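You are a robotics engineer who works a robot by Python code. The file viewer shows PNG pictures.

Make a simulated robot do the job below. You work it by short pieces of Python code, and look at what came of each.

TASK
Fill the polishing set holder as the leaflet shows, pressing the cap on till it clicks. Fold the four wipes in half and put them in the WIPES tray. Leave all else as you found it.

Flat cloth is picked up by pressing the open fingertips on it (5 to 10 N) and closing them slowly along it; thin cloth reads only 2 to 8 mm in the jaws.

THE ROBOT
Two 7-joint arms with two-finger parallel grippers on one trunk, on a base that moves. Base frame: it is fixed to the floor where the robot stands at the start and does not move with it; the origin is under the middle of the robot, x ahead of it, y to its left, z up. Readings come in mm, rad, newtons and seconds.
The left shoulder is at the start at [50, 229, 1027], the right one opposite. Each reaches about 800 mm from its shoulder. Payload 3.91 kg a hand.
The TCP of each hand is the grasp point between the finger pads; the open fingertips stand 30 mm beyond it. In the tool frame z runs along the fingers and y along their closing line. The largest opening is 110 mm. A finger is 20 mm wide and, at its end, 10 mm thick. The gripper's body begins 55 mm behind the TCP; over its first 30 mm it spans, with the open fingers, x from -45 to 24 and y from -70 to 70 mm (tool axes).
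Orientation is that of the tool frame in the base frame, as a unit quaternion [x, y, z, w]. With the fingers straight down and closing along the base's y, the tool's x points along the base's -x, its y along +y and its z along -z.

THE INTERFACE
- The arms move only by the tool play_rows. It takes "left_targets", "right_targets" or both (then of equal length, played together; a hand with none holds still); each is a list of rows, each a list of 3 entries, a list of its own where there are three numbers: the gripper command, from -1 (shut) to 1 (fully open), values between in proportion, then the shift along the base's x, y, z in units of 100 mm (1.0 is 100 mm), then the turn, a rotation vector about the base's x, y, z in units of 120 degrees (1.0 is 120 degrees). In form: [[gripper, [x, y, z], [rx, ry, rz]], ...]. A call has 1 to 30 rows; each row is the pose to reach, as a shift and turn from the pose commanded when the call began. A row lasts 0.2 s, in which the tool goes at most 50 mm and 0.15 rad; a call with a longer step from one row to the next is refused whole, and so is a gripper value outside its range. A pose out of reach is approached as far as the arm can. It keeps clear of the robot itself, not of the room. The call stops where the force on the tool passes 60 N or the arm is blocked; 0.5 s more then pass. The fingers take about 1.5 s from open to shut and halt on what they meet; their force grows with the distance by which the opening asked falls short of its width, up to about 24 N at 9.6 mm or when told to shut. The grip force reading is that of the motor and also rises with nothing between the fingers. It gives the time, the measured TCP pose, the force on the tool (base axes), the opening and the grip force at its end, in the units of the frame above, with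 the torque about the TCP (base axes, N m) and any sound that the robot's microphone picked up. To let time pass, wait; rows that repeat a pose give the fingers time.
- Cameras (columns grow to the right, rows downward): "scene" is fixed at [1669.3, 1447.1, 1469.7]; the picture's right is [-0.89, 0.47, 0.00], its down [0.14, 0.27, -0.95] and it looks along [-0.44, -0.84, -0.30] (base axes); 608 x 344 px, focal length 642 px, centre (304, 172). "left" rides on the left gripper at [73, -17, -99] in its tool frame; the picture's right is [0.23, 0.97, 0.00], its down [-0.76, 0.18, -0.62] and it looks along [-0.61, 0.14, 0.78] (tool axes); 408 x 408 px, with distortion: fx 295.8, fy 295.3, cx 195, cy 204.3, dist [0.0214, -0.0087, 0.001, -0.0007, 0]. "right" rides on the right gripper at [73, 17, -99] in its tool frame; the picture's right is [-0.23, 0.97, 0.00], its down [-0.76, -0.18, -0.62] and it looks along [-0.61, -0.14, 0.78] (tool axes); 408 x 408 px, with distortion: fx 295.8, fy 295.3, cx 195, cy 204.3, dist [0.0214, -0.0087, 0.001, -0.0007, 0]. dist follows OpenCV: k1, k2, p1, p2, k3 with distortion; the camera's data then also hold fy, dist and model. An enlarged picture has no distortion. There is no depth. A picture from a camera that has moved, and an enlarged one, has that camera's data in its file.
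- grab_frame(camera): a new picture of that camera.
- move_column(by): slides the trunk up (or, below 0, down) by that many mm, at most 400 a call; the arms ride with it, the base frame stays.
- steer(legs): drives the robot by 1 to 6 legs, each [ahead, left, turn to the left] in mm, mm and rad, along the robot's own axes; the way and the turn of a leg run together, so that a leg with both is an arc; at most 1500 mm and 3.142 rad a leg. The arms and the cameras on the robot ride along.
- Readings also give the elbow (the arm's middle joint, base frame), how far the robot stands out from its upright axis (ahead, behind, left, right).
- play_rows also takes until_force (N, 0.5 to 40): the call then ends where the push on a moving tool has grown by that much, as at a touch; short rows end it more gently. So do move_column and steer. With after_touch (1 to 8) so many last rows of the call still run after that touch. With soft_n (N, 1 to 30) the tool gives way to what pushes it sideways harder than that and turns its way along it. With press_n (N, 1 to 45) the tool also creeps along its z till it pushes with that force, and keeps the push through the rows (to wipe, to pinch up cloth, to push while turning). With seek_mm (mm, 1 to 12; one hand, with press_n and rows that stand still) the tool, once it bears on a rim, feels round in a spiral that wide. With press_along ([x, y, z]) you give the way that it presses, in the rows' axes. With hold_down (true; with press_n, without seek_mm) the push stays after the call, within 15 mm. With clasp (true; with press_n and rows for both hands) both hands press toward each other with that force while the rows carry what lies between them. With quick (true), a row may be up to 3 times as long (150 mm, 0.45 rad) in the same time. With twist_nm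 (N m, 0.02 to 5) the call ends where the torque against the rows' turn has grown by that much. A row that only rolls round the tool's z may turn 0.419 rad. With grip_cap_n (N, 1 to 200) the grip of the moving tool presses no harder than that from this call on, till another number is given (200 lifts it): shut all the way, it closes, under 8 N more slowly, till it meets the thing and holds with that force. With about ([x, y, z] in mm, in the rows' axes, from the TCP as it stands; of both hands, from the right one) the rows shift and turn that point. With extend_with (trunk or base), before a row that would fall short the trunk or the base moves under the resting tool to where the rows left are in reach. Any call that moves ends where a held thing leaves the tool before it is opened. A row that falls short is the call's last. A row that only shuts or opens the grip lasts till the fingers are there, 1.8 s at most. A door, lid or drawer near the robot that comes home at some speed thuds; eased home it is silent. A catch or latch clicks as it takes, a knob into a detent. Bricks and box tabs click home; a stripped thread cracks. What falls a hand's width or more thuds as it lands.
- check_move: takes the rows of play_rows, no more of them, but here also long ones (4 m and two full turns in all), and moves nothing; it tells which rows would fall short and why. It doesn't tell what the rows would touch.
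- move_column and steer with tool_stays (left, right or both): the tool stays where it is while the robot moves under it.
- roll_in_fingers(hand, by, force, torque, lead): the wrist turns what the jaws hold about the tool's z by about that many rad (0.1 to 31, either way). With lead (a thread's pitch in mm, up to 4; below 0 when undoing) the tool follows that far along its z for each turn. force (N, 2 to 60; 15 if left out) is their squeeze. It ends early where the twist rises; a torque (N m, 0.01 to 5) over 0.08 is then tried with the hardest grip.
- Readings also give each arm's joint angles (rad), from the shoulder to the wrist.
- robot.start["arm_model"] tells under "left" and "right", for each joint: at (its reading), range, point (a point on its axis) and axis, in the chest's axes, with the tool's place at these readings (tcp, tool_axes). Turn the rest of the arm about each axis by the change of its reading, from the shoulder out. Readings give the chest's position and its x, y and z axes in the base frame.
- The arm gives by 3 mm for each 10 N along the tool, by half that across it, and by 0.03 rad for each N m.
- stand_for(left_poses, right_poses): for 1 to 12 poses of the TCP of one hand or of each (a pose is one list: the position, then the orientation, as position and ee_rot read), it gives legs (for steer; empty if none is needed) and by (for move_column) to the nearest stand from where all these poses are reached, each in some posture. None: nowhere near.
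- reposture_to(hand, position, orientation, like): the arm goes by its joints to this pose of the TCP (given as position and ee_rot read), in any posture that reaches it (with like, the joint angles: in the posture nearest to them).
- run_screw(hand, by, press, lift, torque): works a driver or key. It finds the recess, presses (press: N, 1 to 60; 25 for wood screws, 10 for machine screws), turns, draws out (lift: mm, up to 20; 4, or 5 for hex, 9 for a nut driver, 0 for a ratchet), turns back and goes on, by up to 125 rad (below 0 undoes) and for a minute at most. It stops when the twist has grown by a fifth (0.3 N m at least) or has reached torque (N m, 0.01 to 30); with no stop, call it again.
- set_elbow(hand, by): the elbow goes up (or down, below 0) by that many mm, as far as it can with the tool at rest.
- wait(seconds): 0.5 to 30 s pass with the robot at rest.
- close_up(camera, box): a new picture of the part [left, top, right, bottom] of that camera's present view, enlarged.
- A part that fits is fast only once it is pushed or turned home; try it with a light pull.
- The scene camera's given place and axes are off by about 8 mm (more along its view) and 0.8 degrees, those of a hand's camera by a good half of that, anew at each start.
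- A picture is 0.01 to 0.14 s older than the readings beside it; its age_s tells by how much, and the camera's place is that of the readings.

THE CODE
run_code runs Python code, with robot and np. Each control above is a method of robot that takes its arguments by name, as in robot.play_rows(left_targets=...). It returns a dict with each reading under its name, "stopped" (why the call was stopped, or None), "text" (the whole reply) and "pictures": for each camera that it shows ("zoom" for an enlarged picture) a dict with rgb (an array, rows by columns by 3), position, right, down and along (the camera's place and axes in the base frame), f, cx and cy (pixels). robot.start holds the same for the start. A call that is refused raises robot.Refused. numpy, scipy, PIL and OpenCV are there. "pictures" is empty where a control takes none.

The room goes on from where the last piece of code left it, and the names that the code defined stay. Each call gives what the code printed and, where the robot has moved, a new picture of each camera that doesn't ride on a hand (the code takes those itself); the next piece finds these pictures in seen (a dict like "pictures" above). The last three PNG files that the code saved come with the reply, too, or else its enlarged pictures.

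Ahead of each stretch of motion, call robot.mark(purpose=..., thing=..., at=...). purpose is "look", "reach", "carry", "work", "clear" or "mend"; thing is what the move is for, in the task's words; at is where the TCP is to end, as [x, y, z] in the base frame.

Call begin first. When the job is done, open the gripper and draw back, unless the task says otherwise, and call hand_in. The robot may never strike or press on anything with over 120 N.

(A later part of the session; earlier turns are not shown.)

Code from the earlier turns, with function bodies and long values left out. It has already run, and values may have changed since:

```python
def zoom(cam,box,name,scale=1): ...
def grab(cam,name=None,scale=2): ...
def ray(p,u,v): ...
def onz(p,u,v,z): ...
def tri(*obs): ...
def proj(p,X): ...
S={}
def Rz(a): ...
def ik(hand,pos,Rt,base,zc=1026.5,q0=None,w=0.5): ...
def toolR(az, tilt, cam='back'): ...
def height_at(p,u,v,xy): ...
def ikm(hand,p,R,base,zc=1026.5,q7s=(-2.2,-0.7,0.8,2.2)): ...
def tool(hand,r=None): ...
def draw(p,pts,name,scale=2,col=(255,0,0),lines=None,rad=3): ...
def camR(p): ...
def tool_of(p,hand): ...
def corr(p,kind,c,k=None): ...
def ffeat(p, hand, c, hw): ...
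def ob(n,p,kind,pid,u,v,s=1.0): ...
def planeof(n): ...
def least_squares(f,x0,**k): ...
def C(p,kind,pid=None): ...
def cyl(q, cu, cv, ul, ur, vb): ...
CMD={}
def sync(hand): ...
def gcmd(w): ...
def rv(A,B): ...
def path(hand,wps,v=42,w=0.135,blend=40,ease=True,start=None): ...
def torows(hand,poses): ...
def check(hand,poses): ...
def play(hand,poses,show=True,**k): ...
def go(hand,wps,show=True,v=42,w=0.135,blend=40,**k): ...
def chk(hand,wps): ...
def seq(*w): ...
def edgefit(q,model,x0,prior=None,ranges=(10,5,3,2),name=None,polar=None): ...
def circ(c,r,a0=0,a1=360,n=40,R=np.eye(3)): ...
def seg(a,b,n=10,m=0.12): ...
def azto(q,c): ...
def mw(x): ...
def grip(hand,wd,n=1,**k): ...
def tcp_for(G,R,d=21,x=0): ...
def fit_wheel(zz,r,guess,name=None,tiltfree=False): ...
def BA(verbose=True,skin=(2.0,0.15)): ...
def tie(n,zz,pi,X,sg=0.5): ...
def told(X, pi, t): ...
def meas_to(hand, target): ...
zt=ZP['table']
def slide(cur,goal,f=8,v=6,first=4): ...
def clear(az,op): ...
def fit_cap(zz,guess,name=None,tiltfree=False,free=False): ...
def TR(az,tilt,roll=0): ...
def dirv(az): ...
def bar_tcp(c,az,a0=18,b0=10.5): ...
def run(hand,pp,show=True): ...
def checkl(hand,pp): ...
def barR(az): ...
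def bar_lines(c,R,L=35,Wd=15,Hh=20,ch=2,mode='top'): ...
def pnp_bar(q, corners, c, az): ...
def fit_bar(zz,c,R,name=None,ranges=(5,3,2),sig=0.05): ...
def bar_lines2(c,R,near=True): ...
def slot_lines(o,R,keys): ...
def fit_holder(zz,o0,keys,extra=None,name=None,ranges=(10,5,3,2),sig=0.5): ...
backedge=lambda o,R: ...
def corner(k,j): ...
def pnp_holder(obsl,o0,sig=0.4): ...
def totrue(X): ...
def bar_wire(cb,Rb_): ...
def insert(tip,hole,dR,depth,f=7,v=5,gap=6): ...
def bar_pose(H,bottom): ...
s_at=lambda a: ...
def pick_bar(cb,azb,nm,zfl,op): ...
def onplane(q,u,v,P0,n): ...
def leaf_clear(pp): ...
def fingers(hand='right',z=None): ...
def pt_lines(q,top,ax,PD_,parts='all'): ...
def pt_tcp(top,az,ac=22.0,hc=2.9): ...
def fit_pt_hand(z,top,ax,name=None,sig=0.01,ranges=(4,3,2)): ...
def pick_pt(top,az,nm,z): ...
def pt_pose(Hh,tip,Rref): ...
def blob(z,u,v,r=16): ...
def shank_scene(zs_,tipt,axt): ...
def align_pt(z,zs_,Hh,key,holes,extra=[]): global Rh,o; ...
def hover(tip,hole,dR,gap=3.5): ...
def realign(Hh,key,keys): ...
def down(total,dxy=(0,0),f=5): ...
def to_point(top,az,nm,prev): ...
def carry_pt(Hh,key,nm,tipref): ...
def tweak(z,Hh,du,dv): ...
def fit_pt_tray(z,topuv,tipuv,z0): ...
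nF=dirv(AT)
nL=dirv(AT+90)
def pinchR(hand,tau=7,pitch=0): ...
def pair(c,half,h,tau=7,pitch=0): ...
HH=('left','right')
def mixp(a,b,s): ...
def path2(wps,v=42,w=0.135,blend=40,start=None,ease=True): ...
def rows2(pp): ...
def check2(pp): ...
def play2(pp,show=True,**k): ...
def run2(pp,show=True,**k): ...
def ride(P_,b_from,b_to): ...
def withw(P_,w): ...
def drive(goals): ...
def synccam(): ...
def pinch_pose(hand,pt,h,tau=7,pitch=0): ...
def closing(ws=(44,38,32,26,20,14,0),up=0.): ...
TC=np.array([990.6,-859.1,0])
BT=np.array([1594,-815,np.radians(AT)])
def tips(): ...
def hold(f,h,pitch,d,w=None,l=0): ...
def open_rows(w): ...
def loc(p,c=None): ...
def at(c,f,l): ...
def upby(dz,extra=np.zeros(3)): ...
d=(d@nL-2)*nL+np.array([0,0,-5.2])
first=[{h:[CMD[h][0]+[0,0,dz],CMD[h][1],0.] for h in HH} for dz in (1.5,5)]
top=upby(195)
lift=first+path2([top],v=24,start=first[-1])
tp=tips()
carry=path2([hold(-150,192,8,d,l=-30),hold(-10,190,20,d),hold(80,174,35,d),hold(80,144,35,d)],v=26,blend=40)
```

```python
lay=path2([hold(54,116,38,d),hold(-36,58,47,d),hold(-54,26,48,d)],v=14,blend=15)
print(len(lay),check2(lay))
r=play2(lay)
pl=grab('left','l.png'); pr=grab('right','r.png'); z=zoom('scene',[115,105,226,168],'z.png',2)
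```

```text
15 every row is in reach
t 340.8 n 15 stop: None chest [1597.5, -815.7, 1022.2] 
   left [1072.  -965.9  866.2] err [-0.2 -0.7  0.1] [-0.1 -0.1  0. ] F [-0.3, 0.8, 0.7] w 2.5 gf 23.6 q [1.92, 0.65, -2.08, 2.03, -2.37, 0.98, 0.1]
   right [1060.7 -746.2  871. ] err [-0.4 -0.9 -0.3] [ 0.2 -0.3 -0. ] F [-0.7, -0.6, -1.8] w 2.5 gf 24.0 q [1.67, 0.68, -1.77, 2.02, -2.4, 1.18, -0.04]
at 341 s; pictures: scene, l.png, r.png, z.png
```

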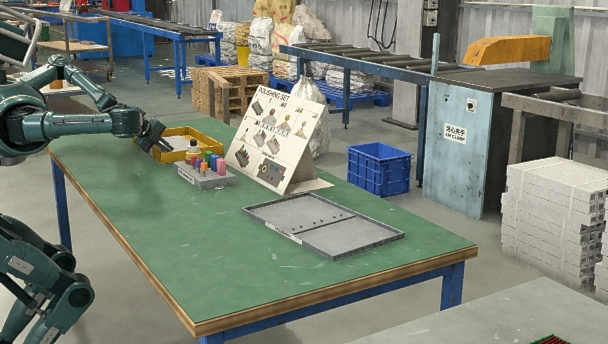

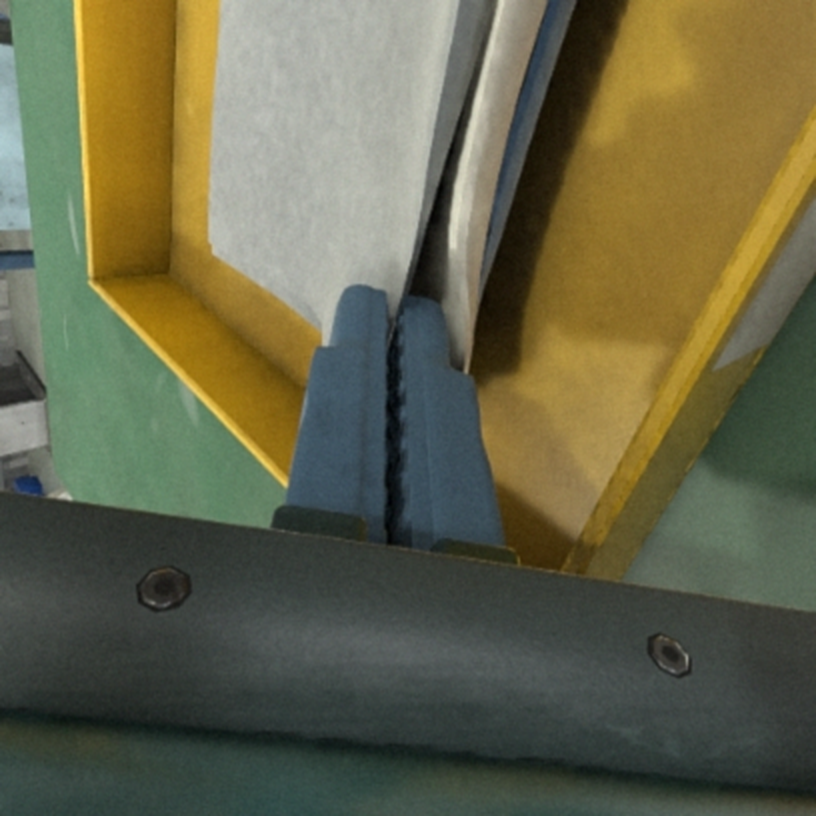

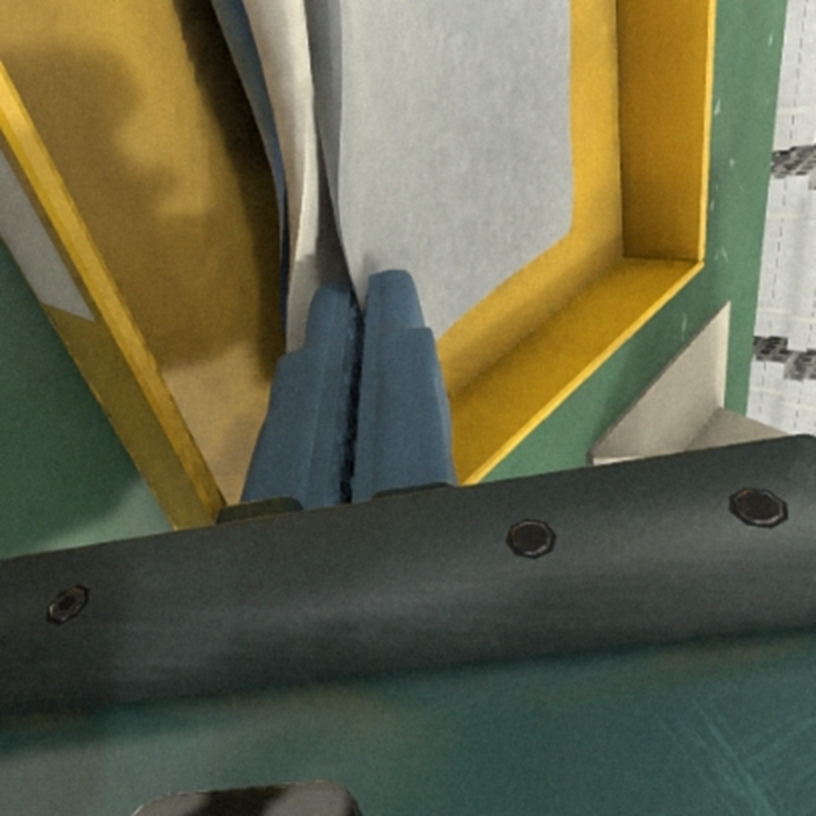

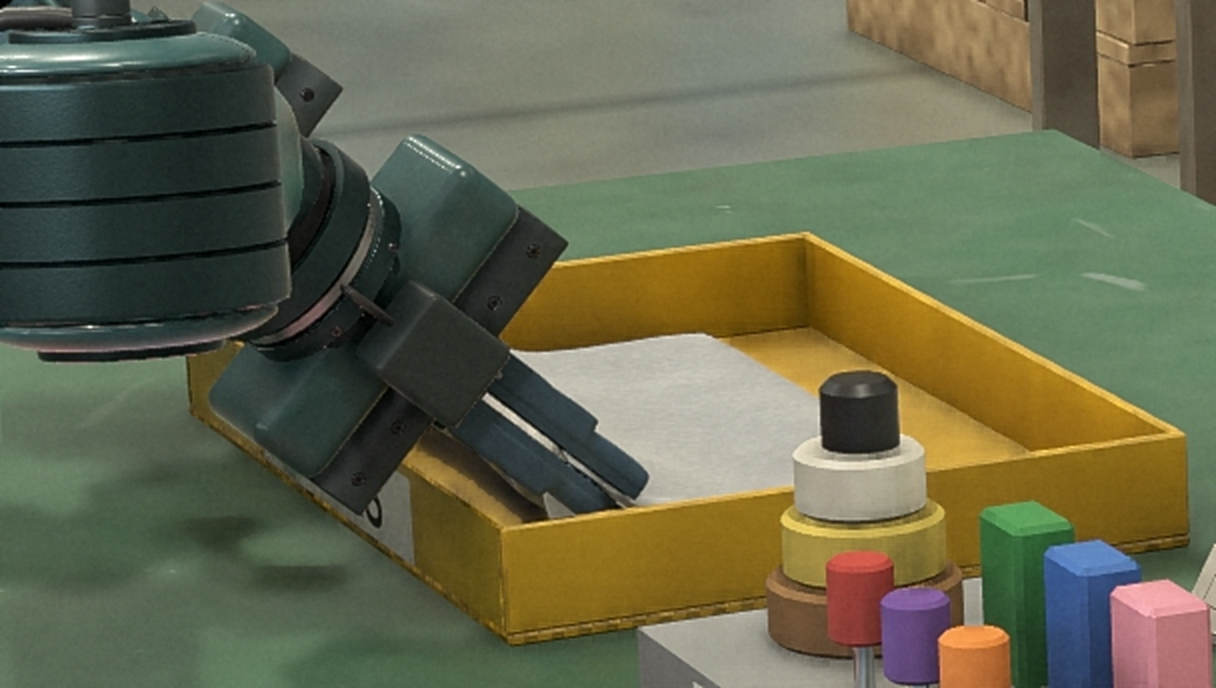

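```python
robot.mark(purpose='clear',thing='grey wipe',at=[float(x) for x in hold(-118,115,20,d)['right'][0]])
r=play2(open_rows(16))
out=path2([hold(-82,52,48,d,17),hold(-118,115,20,d,40)],v=22,blend=14)
print(check2(out))
r=play2(out)
pl=grab('left','l.png'); pr=grab('right','r.png'); z=zoom('scene',[135,122,205,162],'z.png',2)
```

```text
t 341.4 n 1 stop: None chest [1597.6, -815.6, 1022.2] 
   left [1072.  -965.9  866.2] err [-0.2 -0.7  0.1] [-0.1 -0.1  0. ] F [-0.2, 0.6, 0.9] w 15.5 gf 0.2 q [1.92, 0.65, -2.08, 2.03, -2.37, 0.98, 0.1]
   right [1061.1 -745.   871.3] err [ 0.   0.3 -0. ] [-0.3 -0.  -0.1] F [-0.7, -0.2, -1.9] w 15.5 gf 0.1 q [1.67, 0.68, -1.77, 2.03, -2.41, 1.18, -0.03]
every row is in reach
t 343.5 n 7 stop: None chest [1597.6, -815.6, 1022.2] 
   left [1124.3 -962.8  963.6] err [ 0.1 -0.2  0.4] [ 0.3  0.1 -0.1] F [0.0, 0.3, 0.2] w 40.8 gf 0.0 q [2.15, 0.65, -1.91, 1.86, -1.39, 1.22, -0.43]
   right [1113.5 -743.1  968.8] err [ 0.5 -0.5  0.4] [0.2 0.2 0.2] F [-0.4, -0.4, -1.1] w 40.8 gf 0.0 q [1.89, 0.64, -1.56, 1.86, -1.56, 1.46, -0.35]
at 343 s; pictures: scene, l.png, r.png, z.png
```

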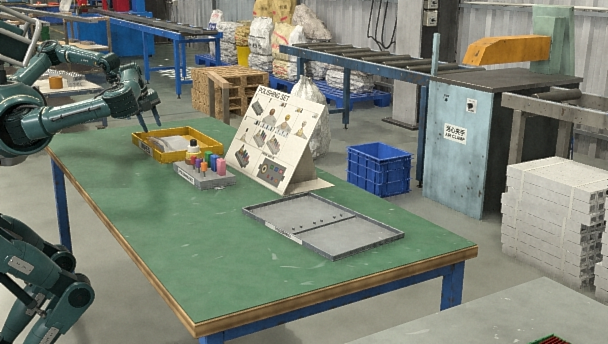

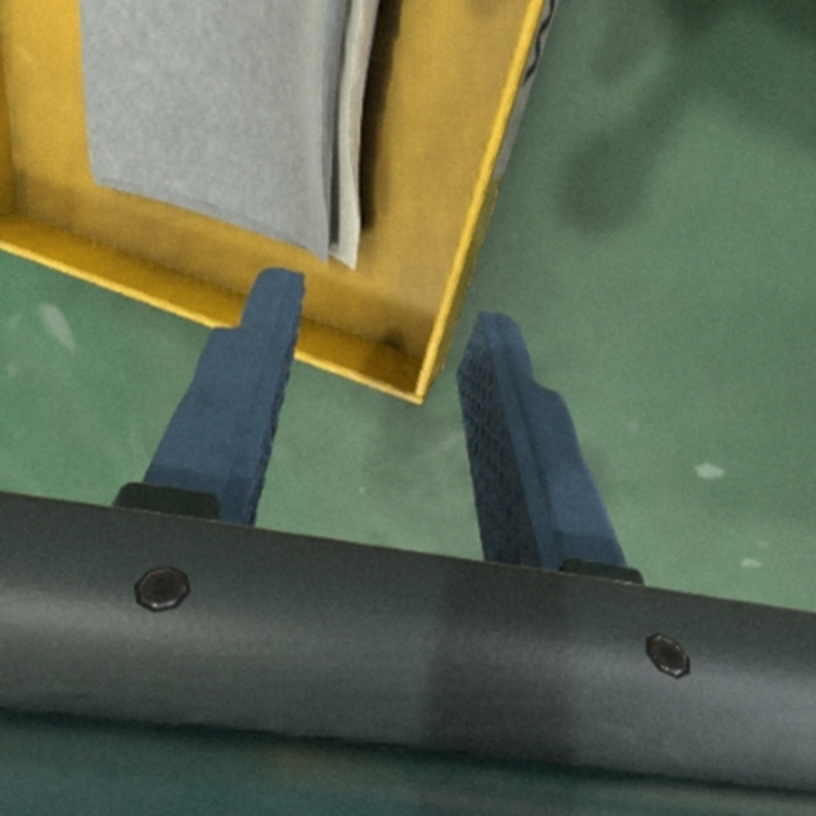

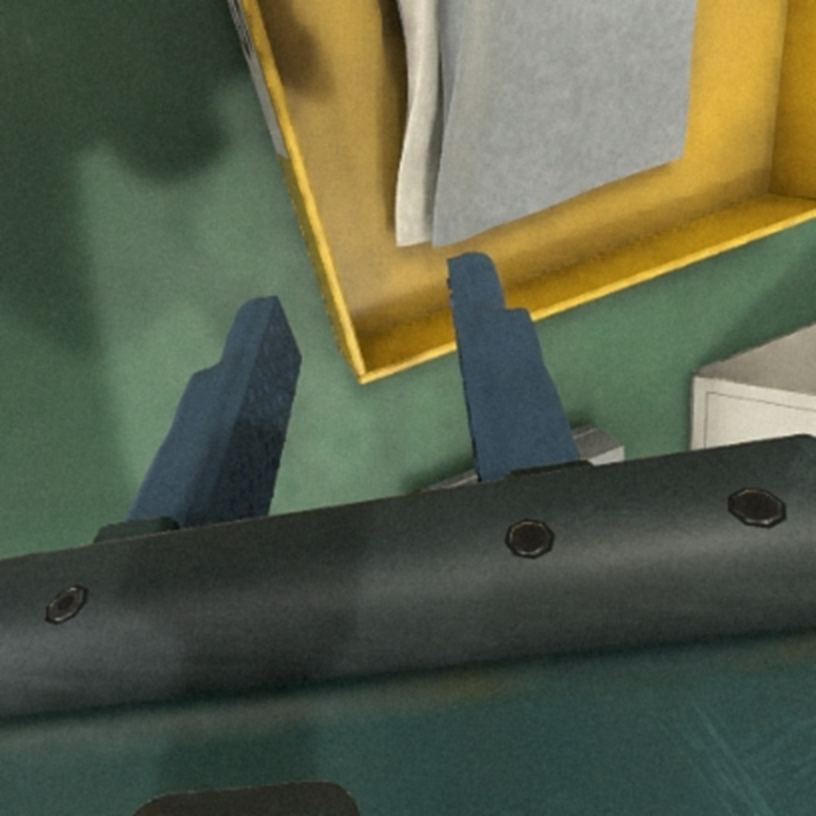

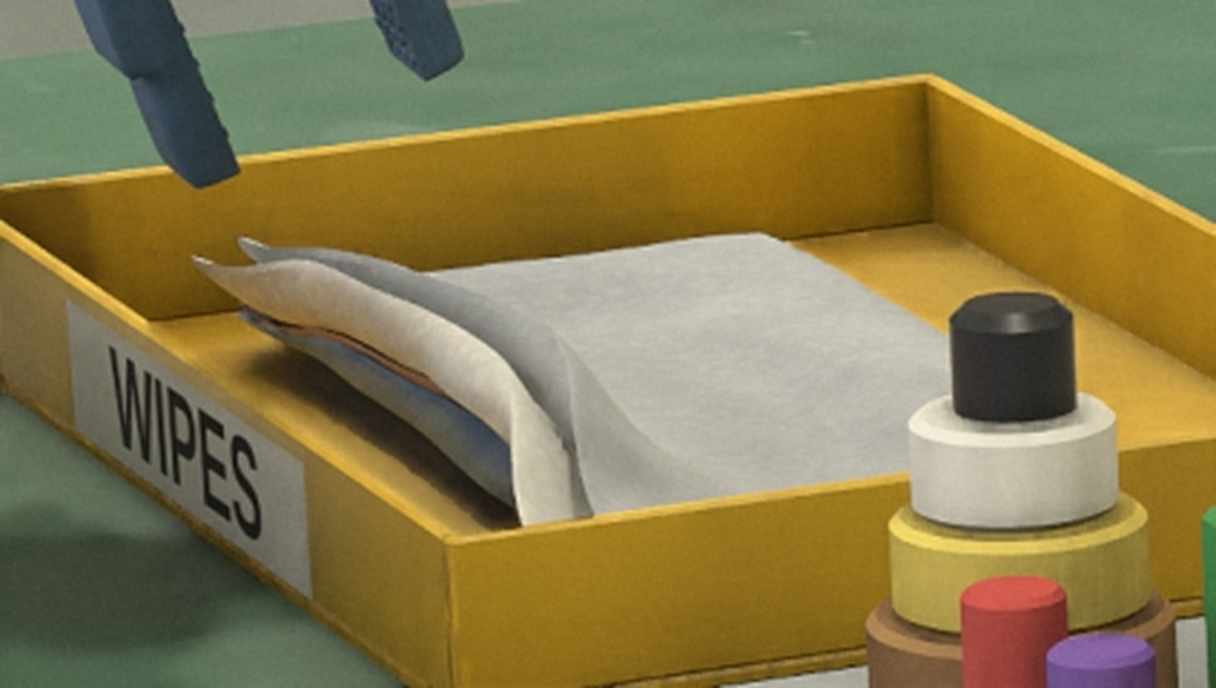

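```python
cz=C(z,'scene'); cl=C(pl,'left'); cr=C(pr,'right')
sil=np.array([(241,238),(280,250),(330,250),(380,259),(420,272),(470,294),(520,312),(560,332),(570,370),(573,430),(592,510)])/2
dense=np.vstack([np.linspace(sil[i],sil[i+1],30) for i in range(len(sil)-1)])
def fit(cam,u,v):
    best=None
    for h in np.arange(5,70,0.5):
        X=onz(cam,u/2,v/2,zt+h); q=np.array(proj(cz,X))[:2]; e=np.min(np.linalg.norm(dense-q,axis=1))
        if best is None or e<best[0]: best=(e,X)
    return loc(best[1]),round(best[0],1)
for uv in [(327,260),(324,180),(326,100),(333,40),(338,2)]: print('L',fit(cl,*uv))
for uv in [(434,245),(438,190),(450,120),(462,50),(468,2)]: print('R',fit(cr,*uv))
print('far corners',loc(tri((cz,762/2,235/2),(cl,95/2,184/2))[0]),loc(onz(cr,682/2,157/2,zt+17)))
print('white fold left',loc(tri((cz,193/2,257/2),(cl,355/2,268/2))[0]))
z1=zoom('left',[20,0,220,150],'zl.png',2); z2=zoom('right',[170,0,370,150],'zr.png',2)
```

```text
L (array([-69.4, 122.8,  31. ]), np.float64(5.7))
L (array([-64.4,  93.8,  35. ]), np.float64(0.3))
L (array([-62.6,  68.3,  40. ]), np.float64(0.4))
L (array([-63.2,  51.4,  43. ]), np.float64(0.0))
L (array([-63.5,  41.7,  44.5]), np.float64(0.5))
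R (array([ -83.1, -109.7,   69.5]), np.float64(0.5))
R (array([-76.8, -94.2,  65. ]), np.float64(0.1))
R (array([-66. , -76.2,  57.5]), np.float64(0.4))
R (array([-54.3, -58.5,  48. ]), np.float64(0.1))
R (array([-49.5, -46.3,  46.5]), np.float64(2.9))
far corners [ 56.3 131.1  12.9] [  57.9 -123.8   17. ]
white fold left [-79.2 123.   28.4]
at 343 s; pictures: zl.png, zr.png
```

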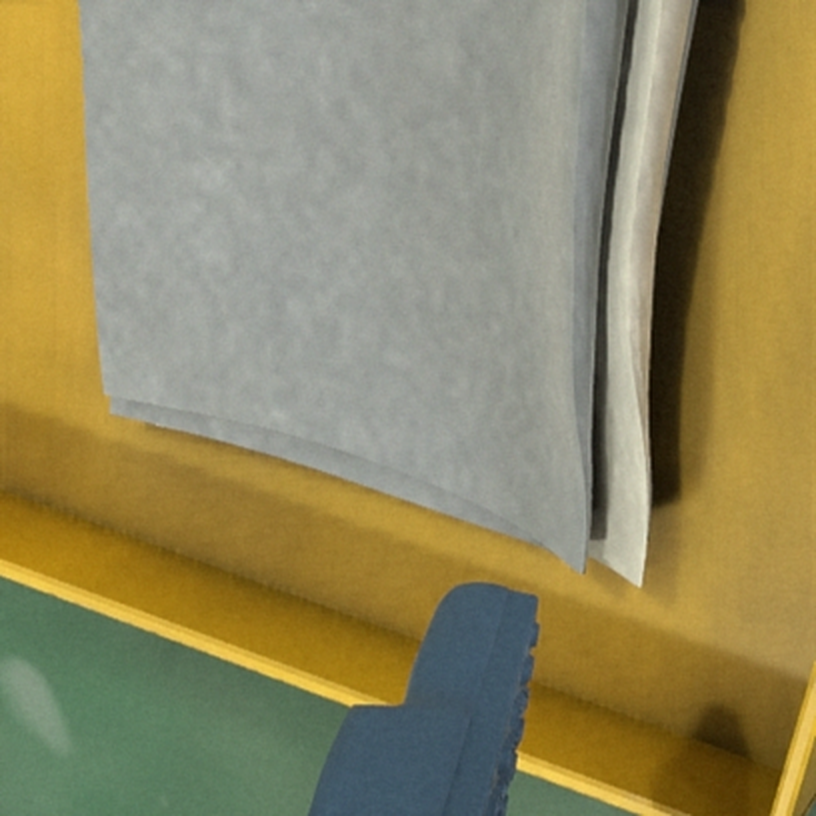

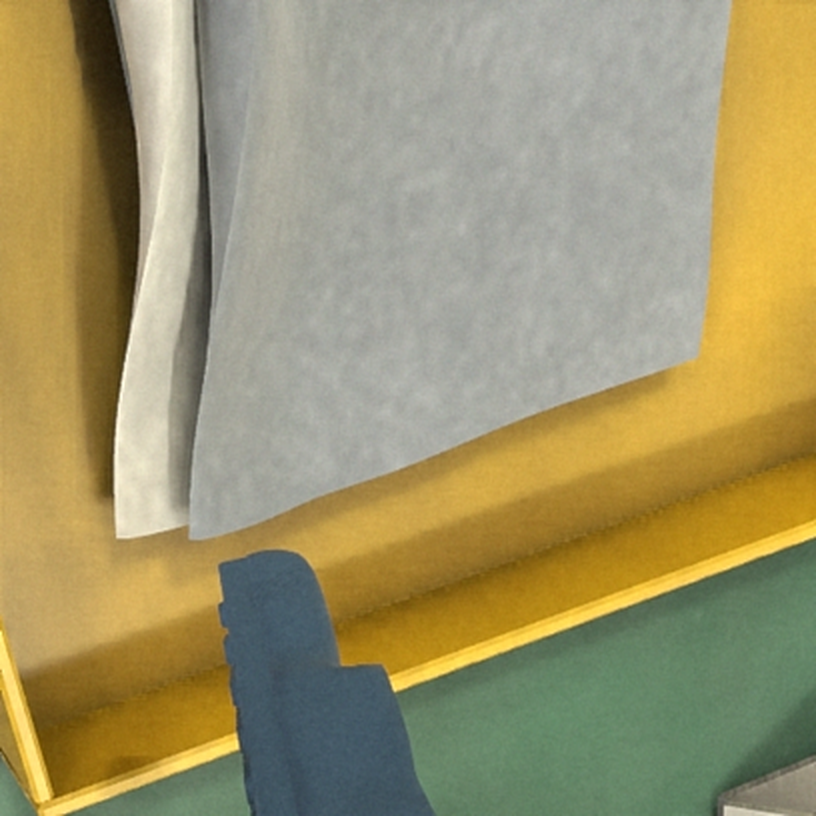

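```python
def pat(f,h,pitch,tau,half,w,l=-8):
    out={}
    for hand,s in(('left',1),('right',-1)):
        R=pinchR(hand,tau,pitch); tp=TC+f*nF+(l+s*half)*nL+[0,0,zt+1.5+h-(5.2 if hand=='left' else 0)]
        out[hand]=(tp-30*R[:,2],R,w)
    return out
ap=path2([pat(-60,92,10,28,56,14),pat(-42,58,4,35,37,4)],v=22,blend=20)
dn=path2([pat(-56,15,4,35,37,4)],v=5,start=ap[-1],ease=False)
print(len(ap),len(dn),check2(ap+dn))
for q in ap+dn[-1:]:
    cams=[q[h][0]+q[h][1]@np.array([98,0,-99]) for h in HH]; cams2=[q[h][0]+q[h][1]@np.array([90,0,-70]) for h in HH]
    print(loc(q['left'][0]+30*q['left'][1][:,2]),loc(q['right'][0]+30*q['right'][1][:,2]),round((cams[0]-cams[1])@nL),round((cams2[0]-cams2[1])@nL),round(q['left'][2]))
```

```text
7 10 every row is in reach
[-109.9   98.3  107.8] [-109.9 -100.5  113. ] 50 56 36
[-95.2  83.5 101.7] [-95.2 -89.7 106.9] 52 52 30
[-80.6  68.7  96. ] [-80.6 -79.  101.2] 55 49 23
[-66.3  54.3  89.5] [-66.3 -68.3  94.7] 58 47 17
[-54.6  42.3  77.5] [-54.6 -58.2  82.7] 60 45 11
[-45.9  33.1  61.5] [-45.9 -49.1  66.7] 61 42 6
[-42.   29.   54.3] [-42.  -45.   59.5] 61 41 4
[-56.   29.   11.3] [-56.  -45.   16.5] 61 41 4
at 343 s; pictures: scene
```

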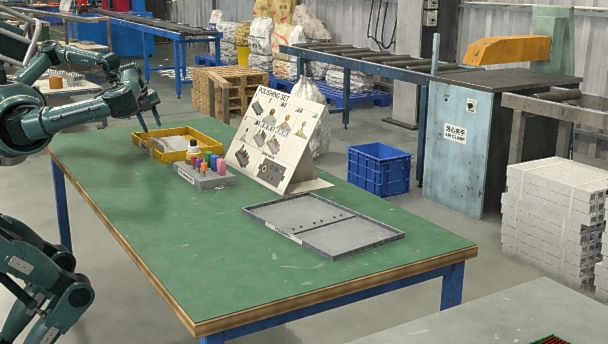

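```python
robot.mark(purpose='work',thing='folds of the wipes in the WIPES tray',at=[float(x) for x in pat(-56,19,4,35,37,0)['right'][0]])
ap=path2([pat(-60,92,10,28,56,8),pat(-44,58,4,35,37,0)],v=22,blend=20)
r=play2(ap)
pl=grab('left','l.png'); pr=grab('right','r.png'); z=zoom('scene',[115,95,226,168],'z.png',2)
```

```text
t 345.3 n 7 stop: None chest [1597.5, -815.6, 1022.2] 
   left [1038.8 -903.5  903. ] err [ 0.2 -0.6  0.3] [ 0.1 -0.1  0.1] F [-0.2, 0.5, 0.3] w 0.0 gf 19.0 q [1.71, 0.5, -1.69, 1.3, -1.01, 1.09, -0.92]
   right [1033.2 -794.5  908. ] err [0.1 0.2 0.1] [ 0.1 -0.3 -0.1] F [0.0, -1.1, -1.3] w 0.0 gf 18.7 q [1.56, 0.52, -1.41, 1.32, -1.24, 1.23, -0.82]
at 345 s; pictures: scene, l.png, r.png, z.png
```

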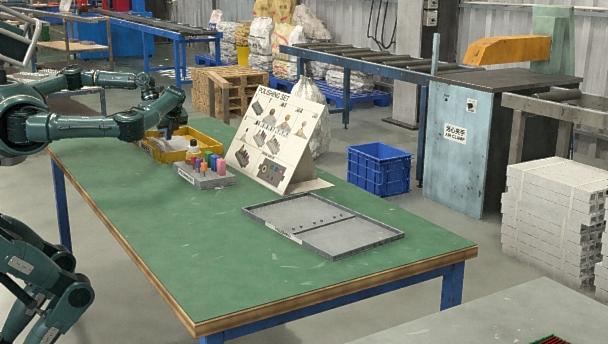

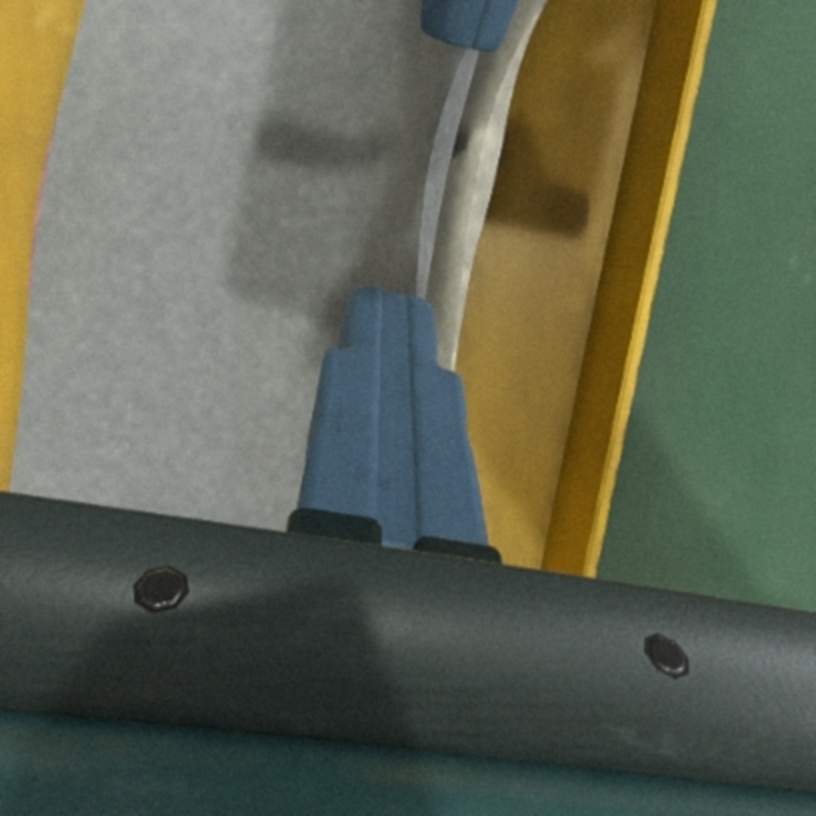

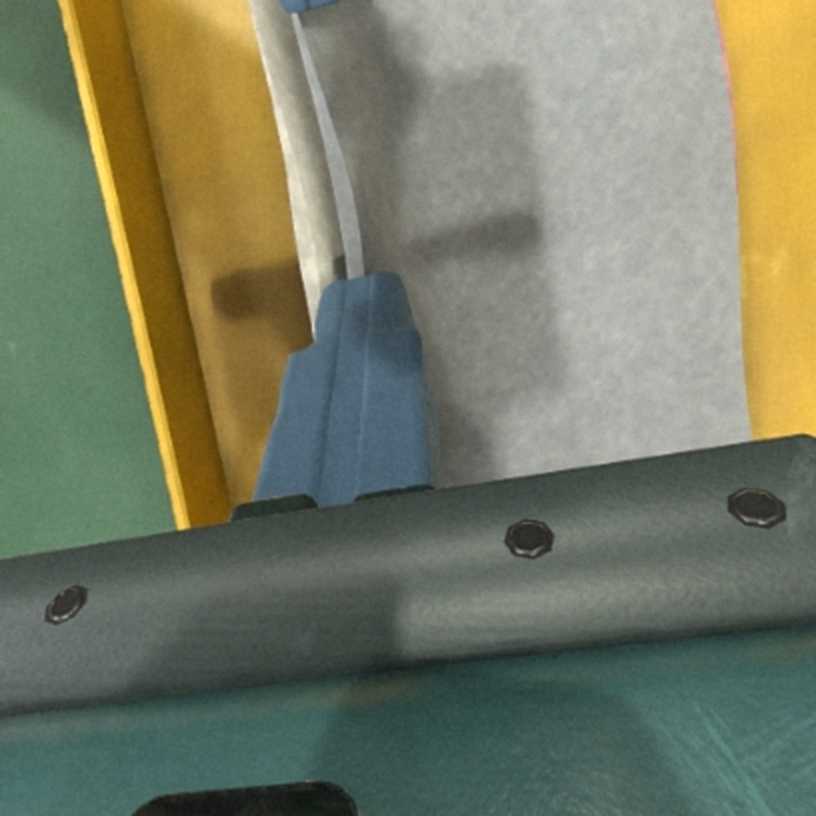

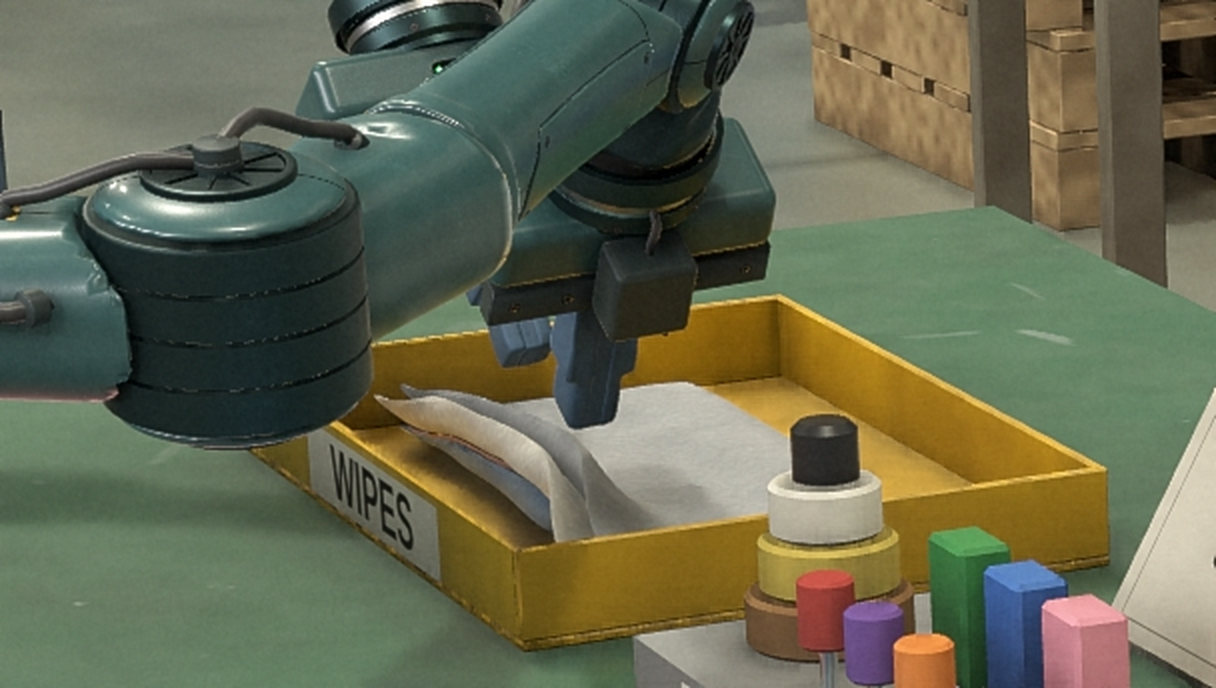

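```python
print({k:S[k] for k in S if 'elbow' in k})
dn=path2([pat(-57,15,4,35,37,0)],v=5,ease=False)
r=play2(dn,until_force=4)
print(r['text'][:300]); print({h:loc(tool(h)[0]+30*tool(h)[1][:,2]) for h in HH})
pl=grab('left','l.png'); pr=grab('right','r.png'); z=zoom('scene',[115,105,226,168],'z.png',2)
```

```text
{'left_elbow': [1291.9, -1196.8, 1059.9], 'right_elbow': [1245.8, -472.2, 1020.8]}
t 347.6 n 9 stop: None chest [1597.6, -815.6, 1021.7] 
   left [1051.5 -903.2  859.5] err [-0.1 -0.9 -0.2] [0.1 0.  0.2] F [-0.5, 0.7, 0.5] w 0.0 gf 18.6 q [1.67, 0.54, -1.75, 1.38, -1.04, 0.99, -0.92]
   right [1045.8 -794.3  865.7] err [-0.3 -0.3  0.8] [ 0.  -0.1 -0.2] F [-0.6, -1.5, 1.4] w 0.0 gf 19.0 q [1.48, 0.55, -1.44, 1.4, -1.29, 1.15, -0.8]
time_s: 347.6
left_position: [1051.5, -903.2, 859.5]
left_ee_rot: [0.663, 0.685, 0.183, -0.242]
left_force: [-0.5, 0.7, 0.5]
left_torque: [-0.04, -0.04, -0.03]
left_gripper_width: 0.0
left_grip_force: 18.6
left_joint angles: [1.667, 0.536, -1.747, 1.384, -1.037, 0.991, -0.916]
left_elbow: [1296.1, -
{'left': array([-56.8,  29.9,  11.1]), 'right': array([-56.7, -44.7,  17.3])}
at 348 s; pictures: scene, l.png, r.png, z.png
```

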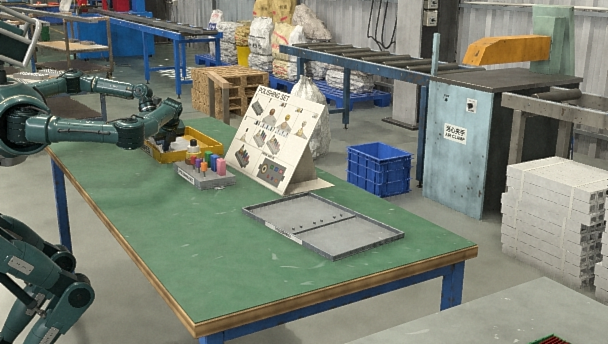

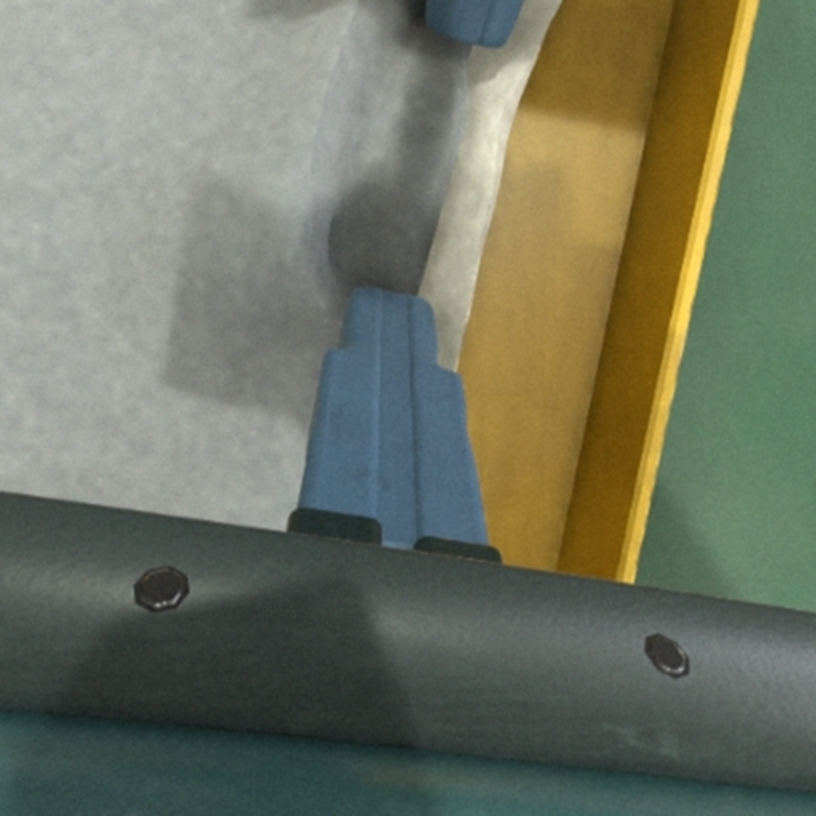

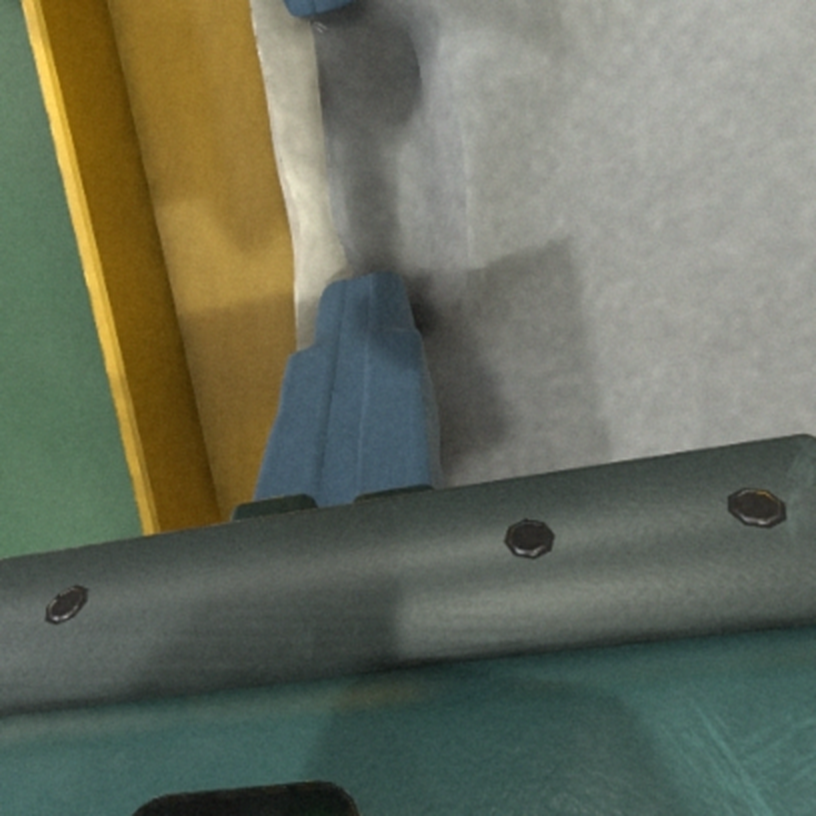

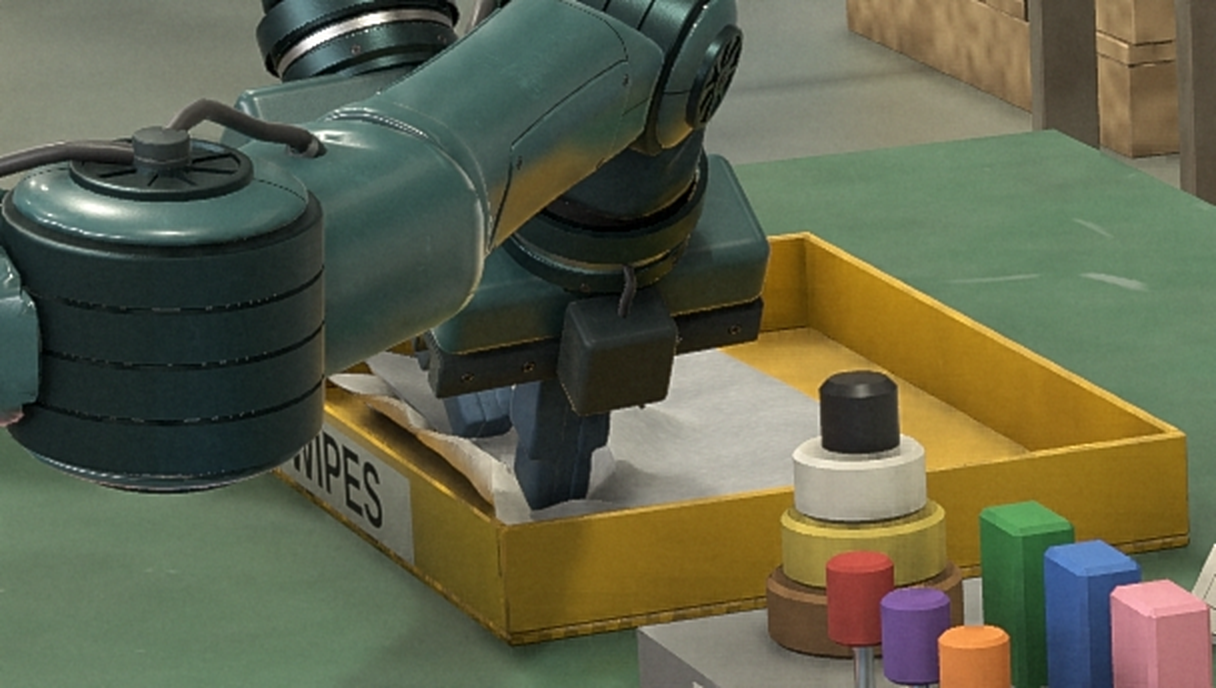

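```python
fin=pat(-215,165,8,10,125,110,l=10)
robot.mark(purpose='clear',thing='wipes in the WIPES tray',at=[float(x) for x in fin['right'][0]])
out=path2([pat(-57,72,4,35,37,0),pat(-110,130,6,24,75,45),fin],v=28,blend=22)
print(len(out),check2(out))
r=play2(out)
z=zoom('scene',[135,122,205,162],'z.png',2); z2=zoom('scene',[160,130,261,187],'z2.png',2); p=grab('scene','s.png')
```

```text
11 every row is in reach
t 350.3 n 11 stop: None chest [1597.5, -815.7, 1021.6] 
   left [1216.6 -988.7 1013.9] err [ 0.1 -0.7 -0.6] [-0.1  0.1  0.2] F [-0.2, 0.1, 0.3] w 110.0 gf 0.0 q [2.26, 0.83, -1.78, 2.0, -1.09, 1.45, -0.45]
   right [1203.6 -727.9 1019.4] err [ 0.3  0.1 -0.3] [ 0.1  0.1 -0. ] F [0.0, -1.0, -1.2] w 109.8 gf 0.0 q [1.98, 0.73, -1.42, 1.97, -1.21, 1.62, -0.26]
at 350 s; pictures: scene, z.png, z2.png, s.png
```

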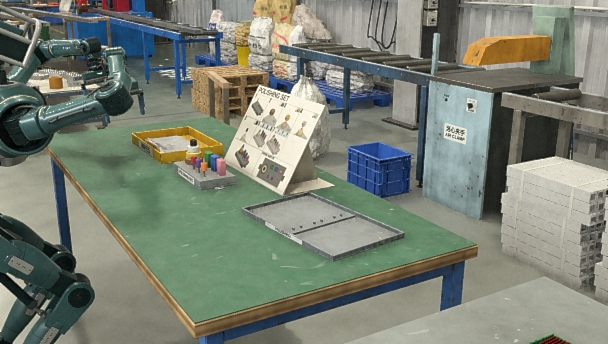

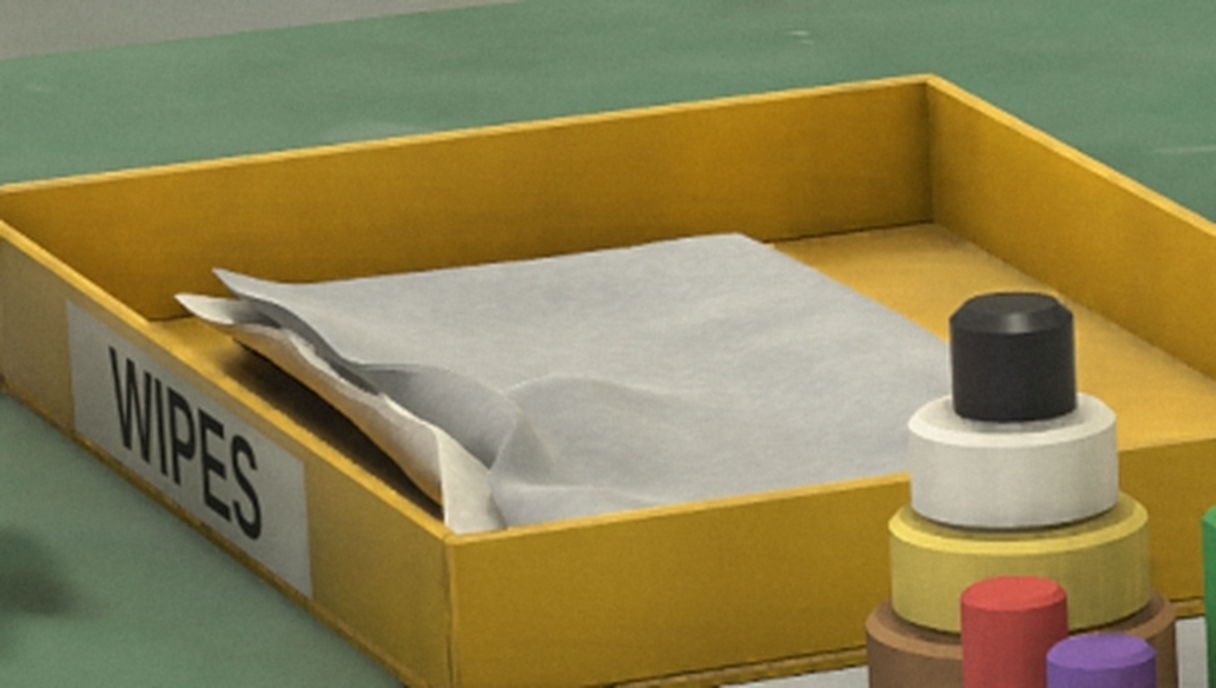

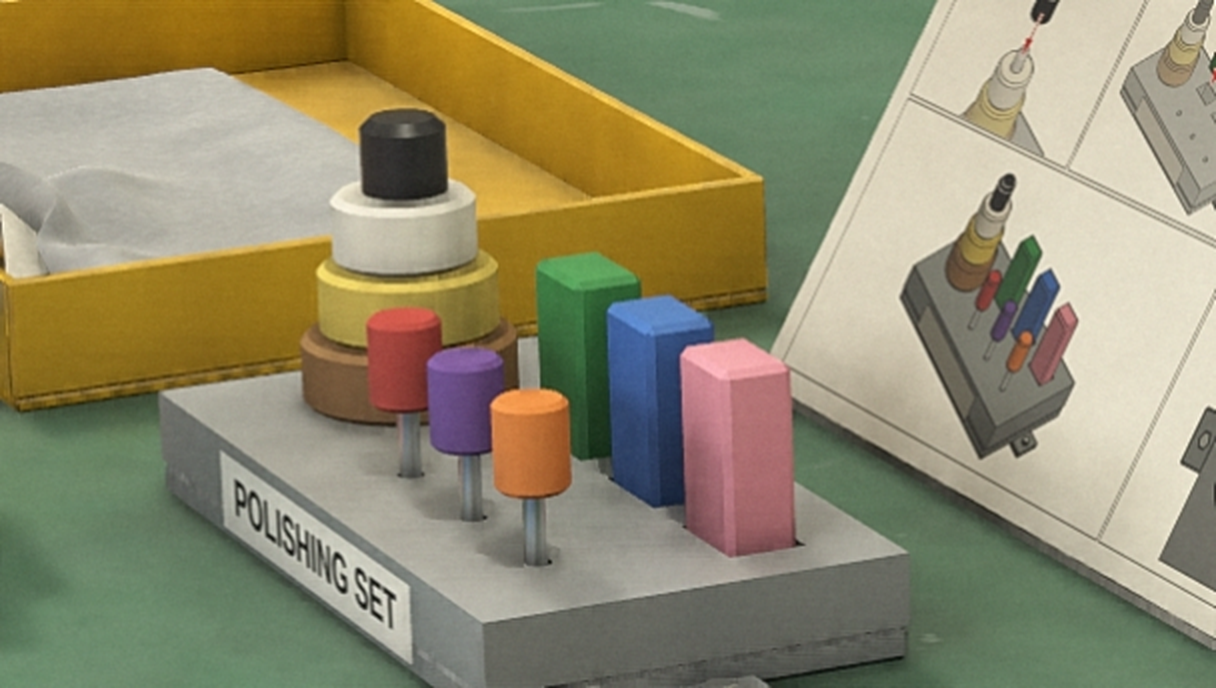

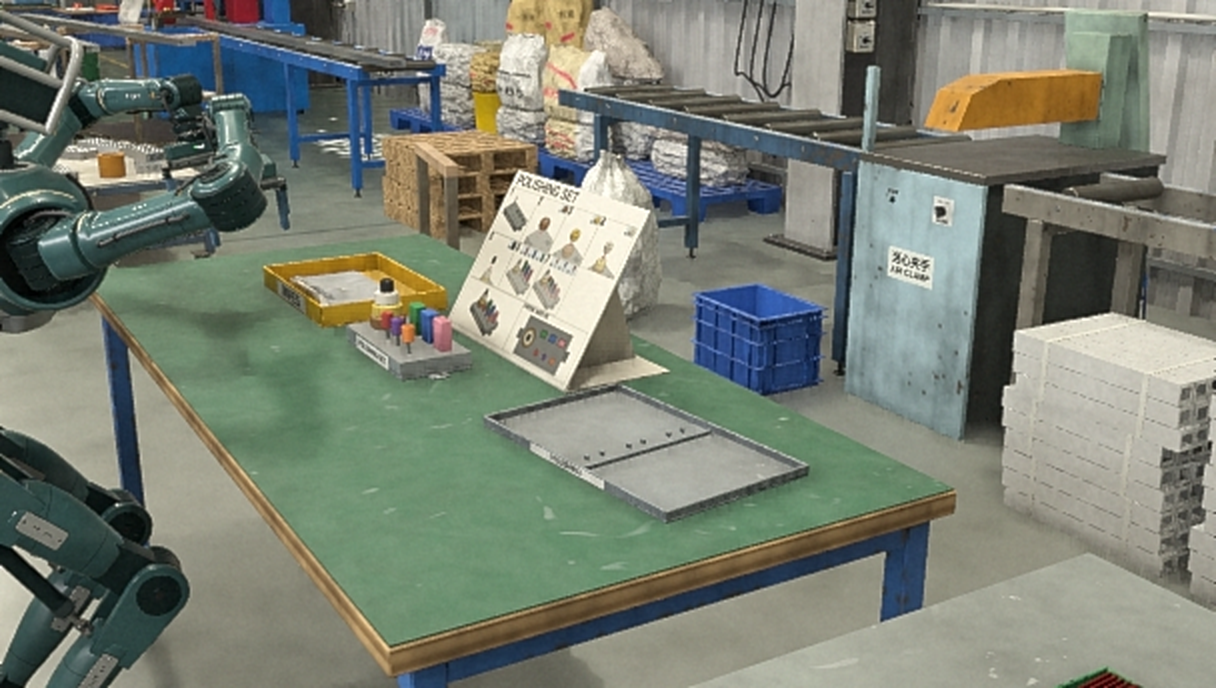

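```python
cz=C(z,'scene')
for nm,(u,v),l in (('grey left corner',(215,270),124),('white left corner',(176,296),124),('grey far left',(735,235),130),('grey fold mid',(460,375),-20),('grey fold r',(520,412),-75),('ripple',(580,375),-45)):
    o,dd=ray(cz,u/2,v/2); s=(l-(o-TC)@nL)/(dd@nL); print(nm,loc(o+s*dd))
pl=grab('left','l.png'); pr=grab('right','r.png'); z3=zoom('scene',[215,80,335,200],'z3.png',2)
```

```text
grey left corner [-73.  124.   24.7]
white left corner [-82.4 124.   19.8]
grey far left [ 52.3 130.   16.2]
grey fold mid [-64.5 -20.   32.1]
grey fold r [-69.9 -75.   37.3]
ripple [-46.2 -45.   35.4]
at 350 s; pictures: l.png, r.png, z3.png
```

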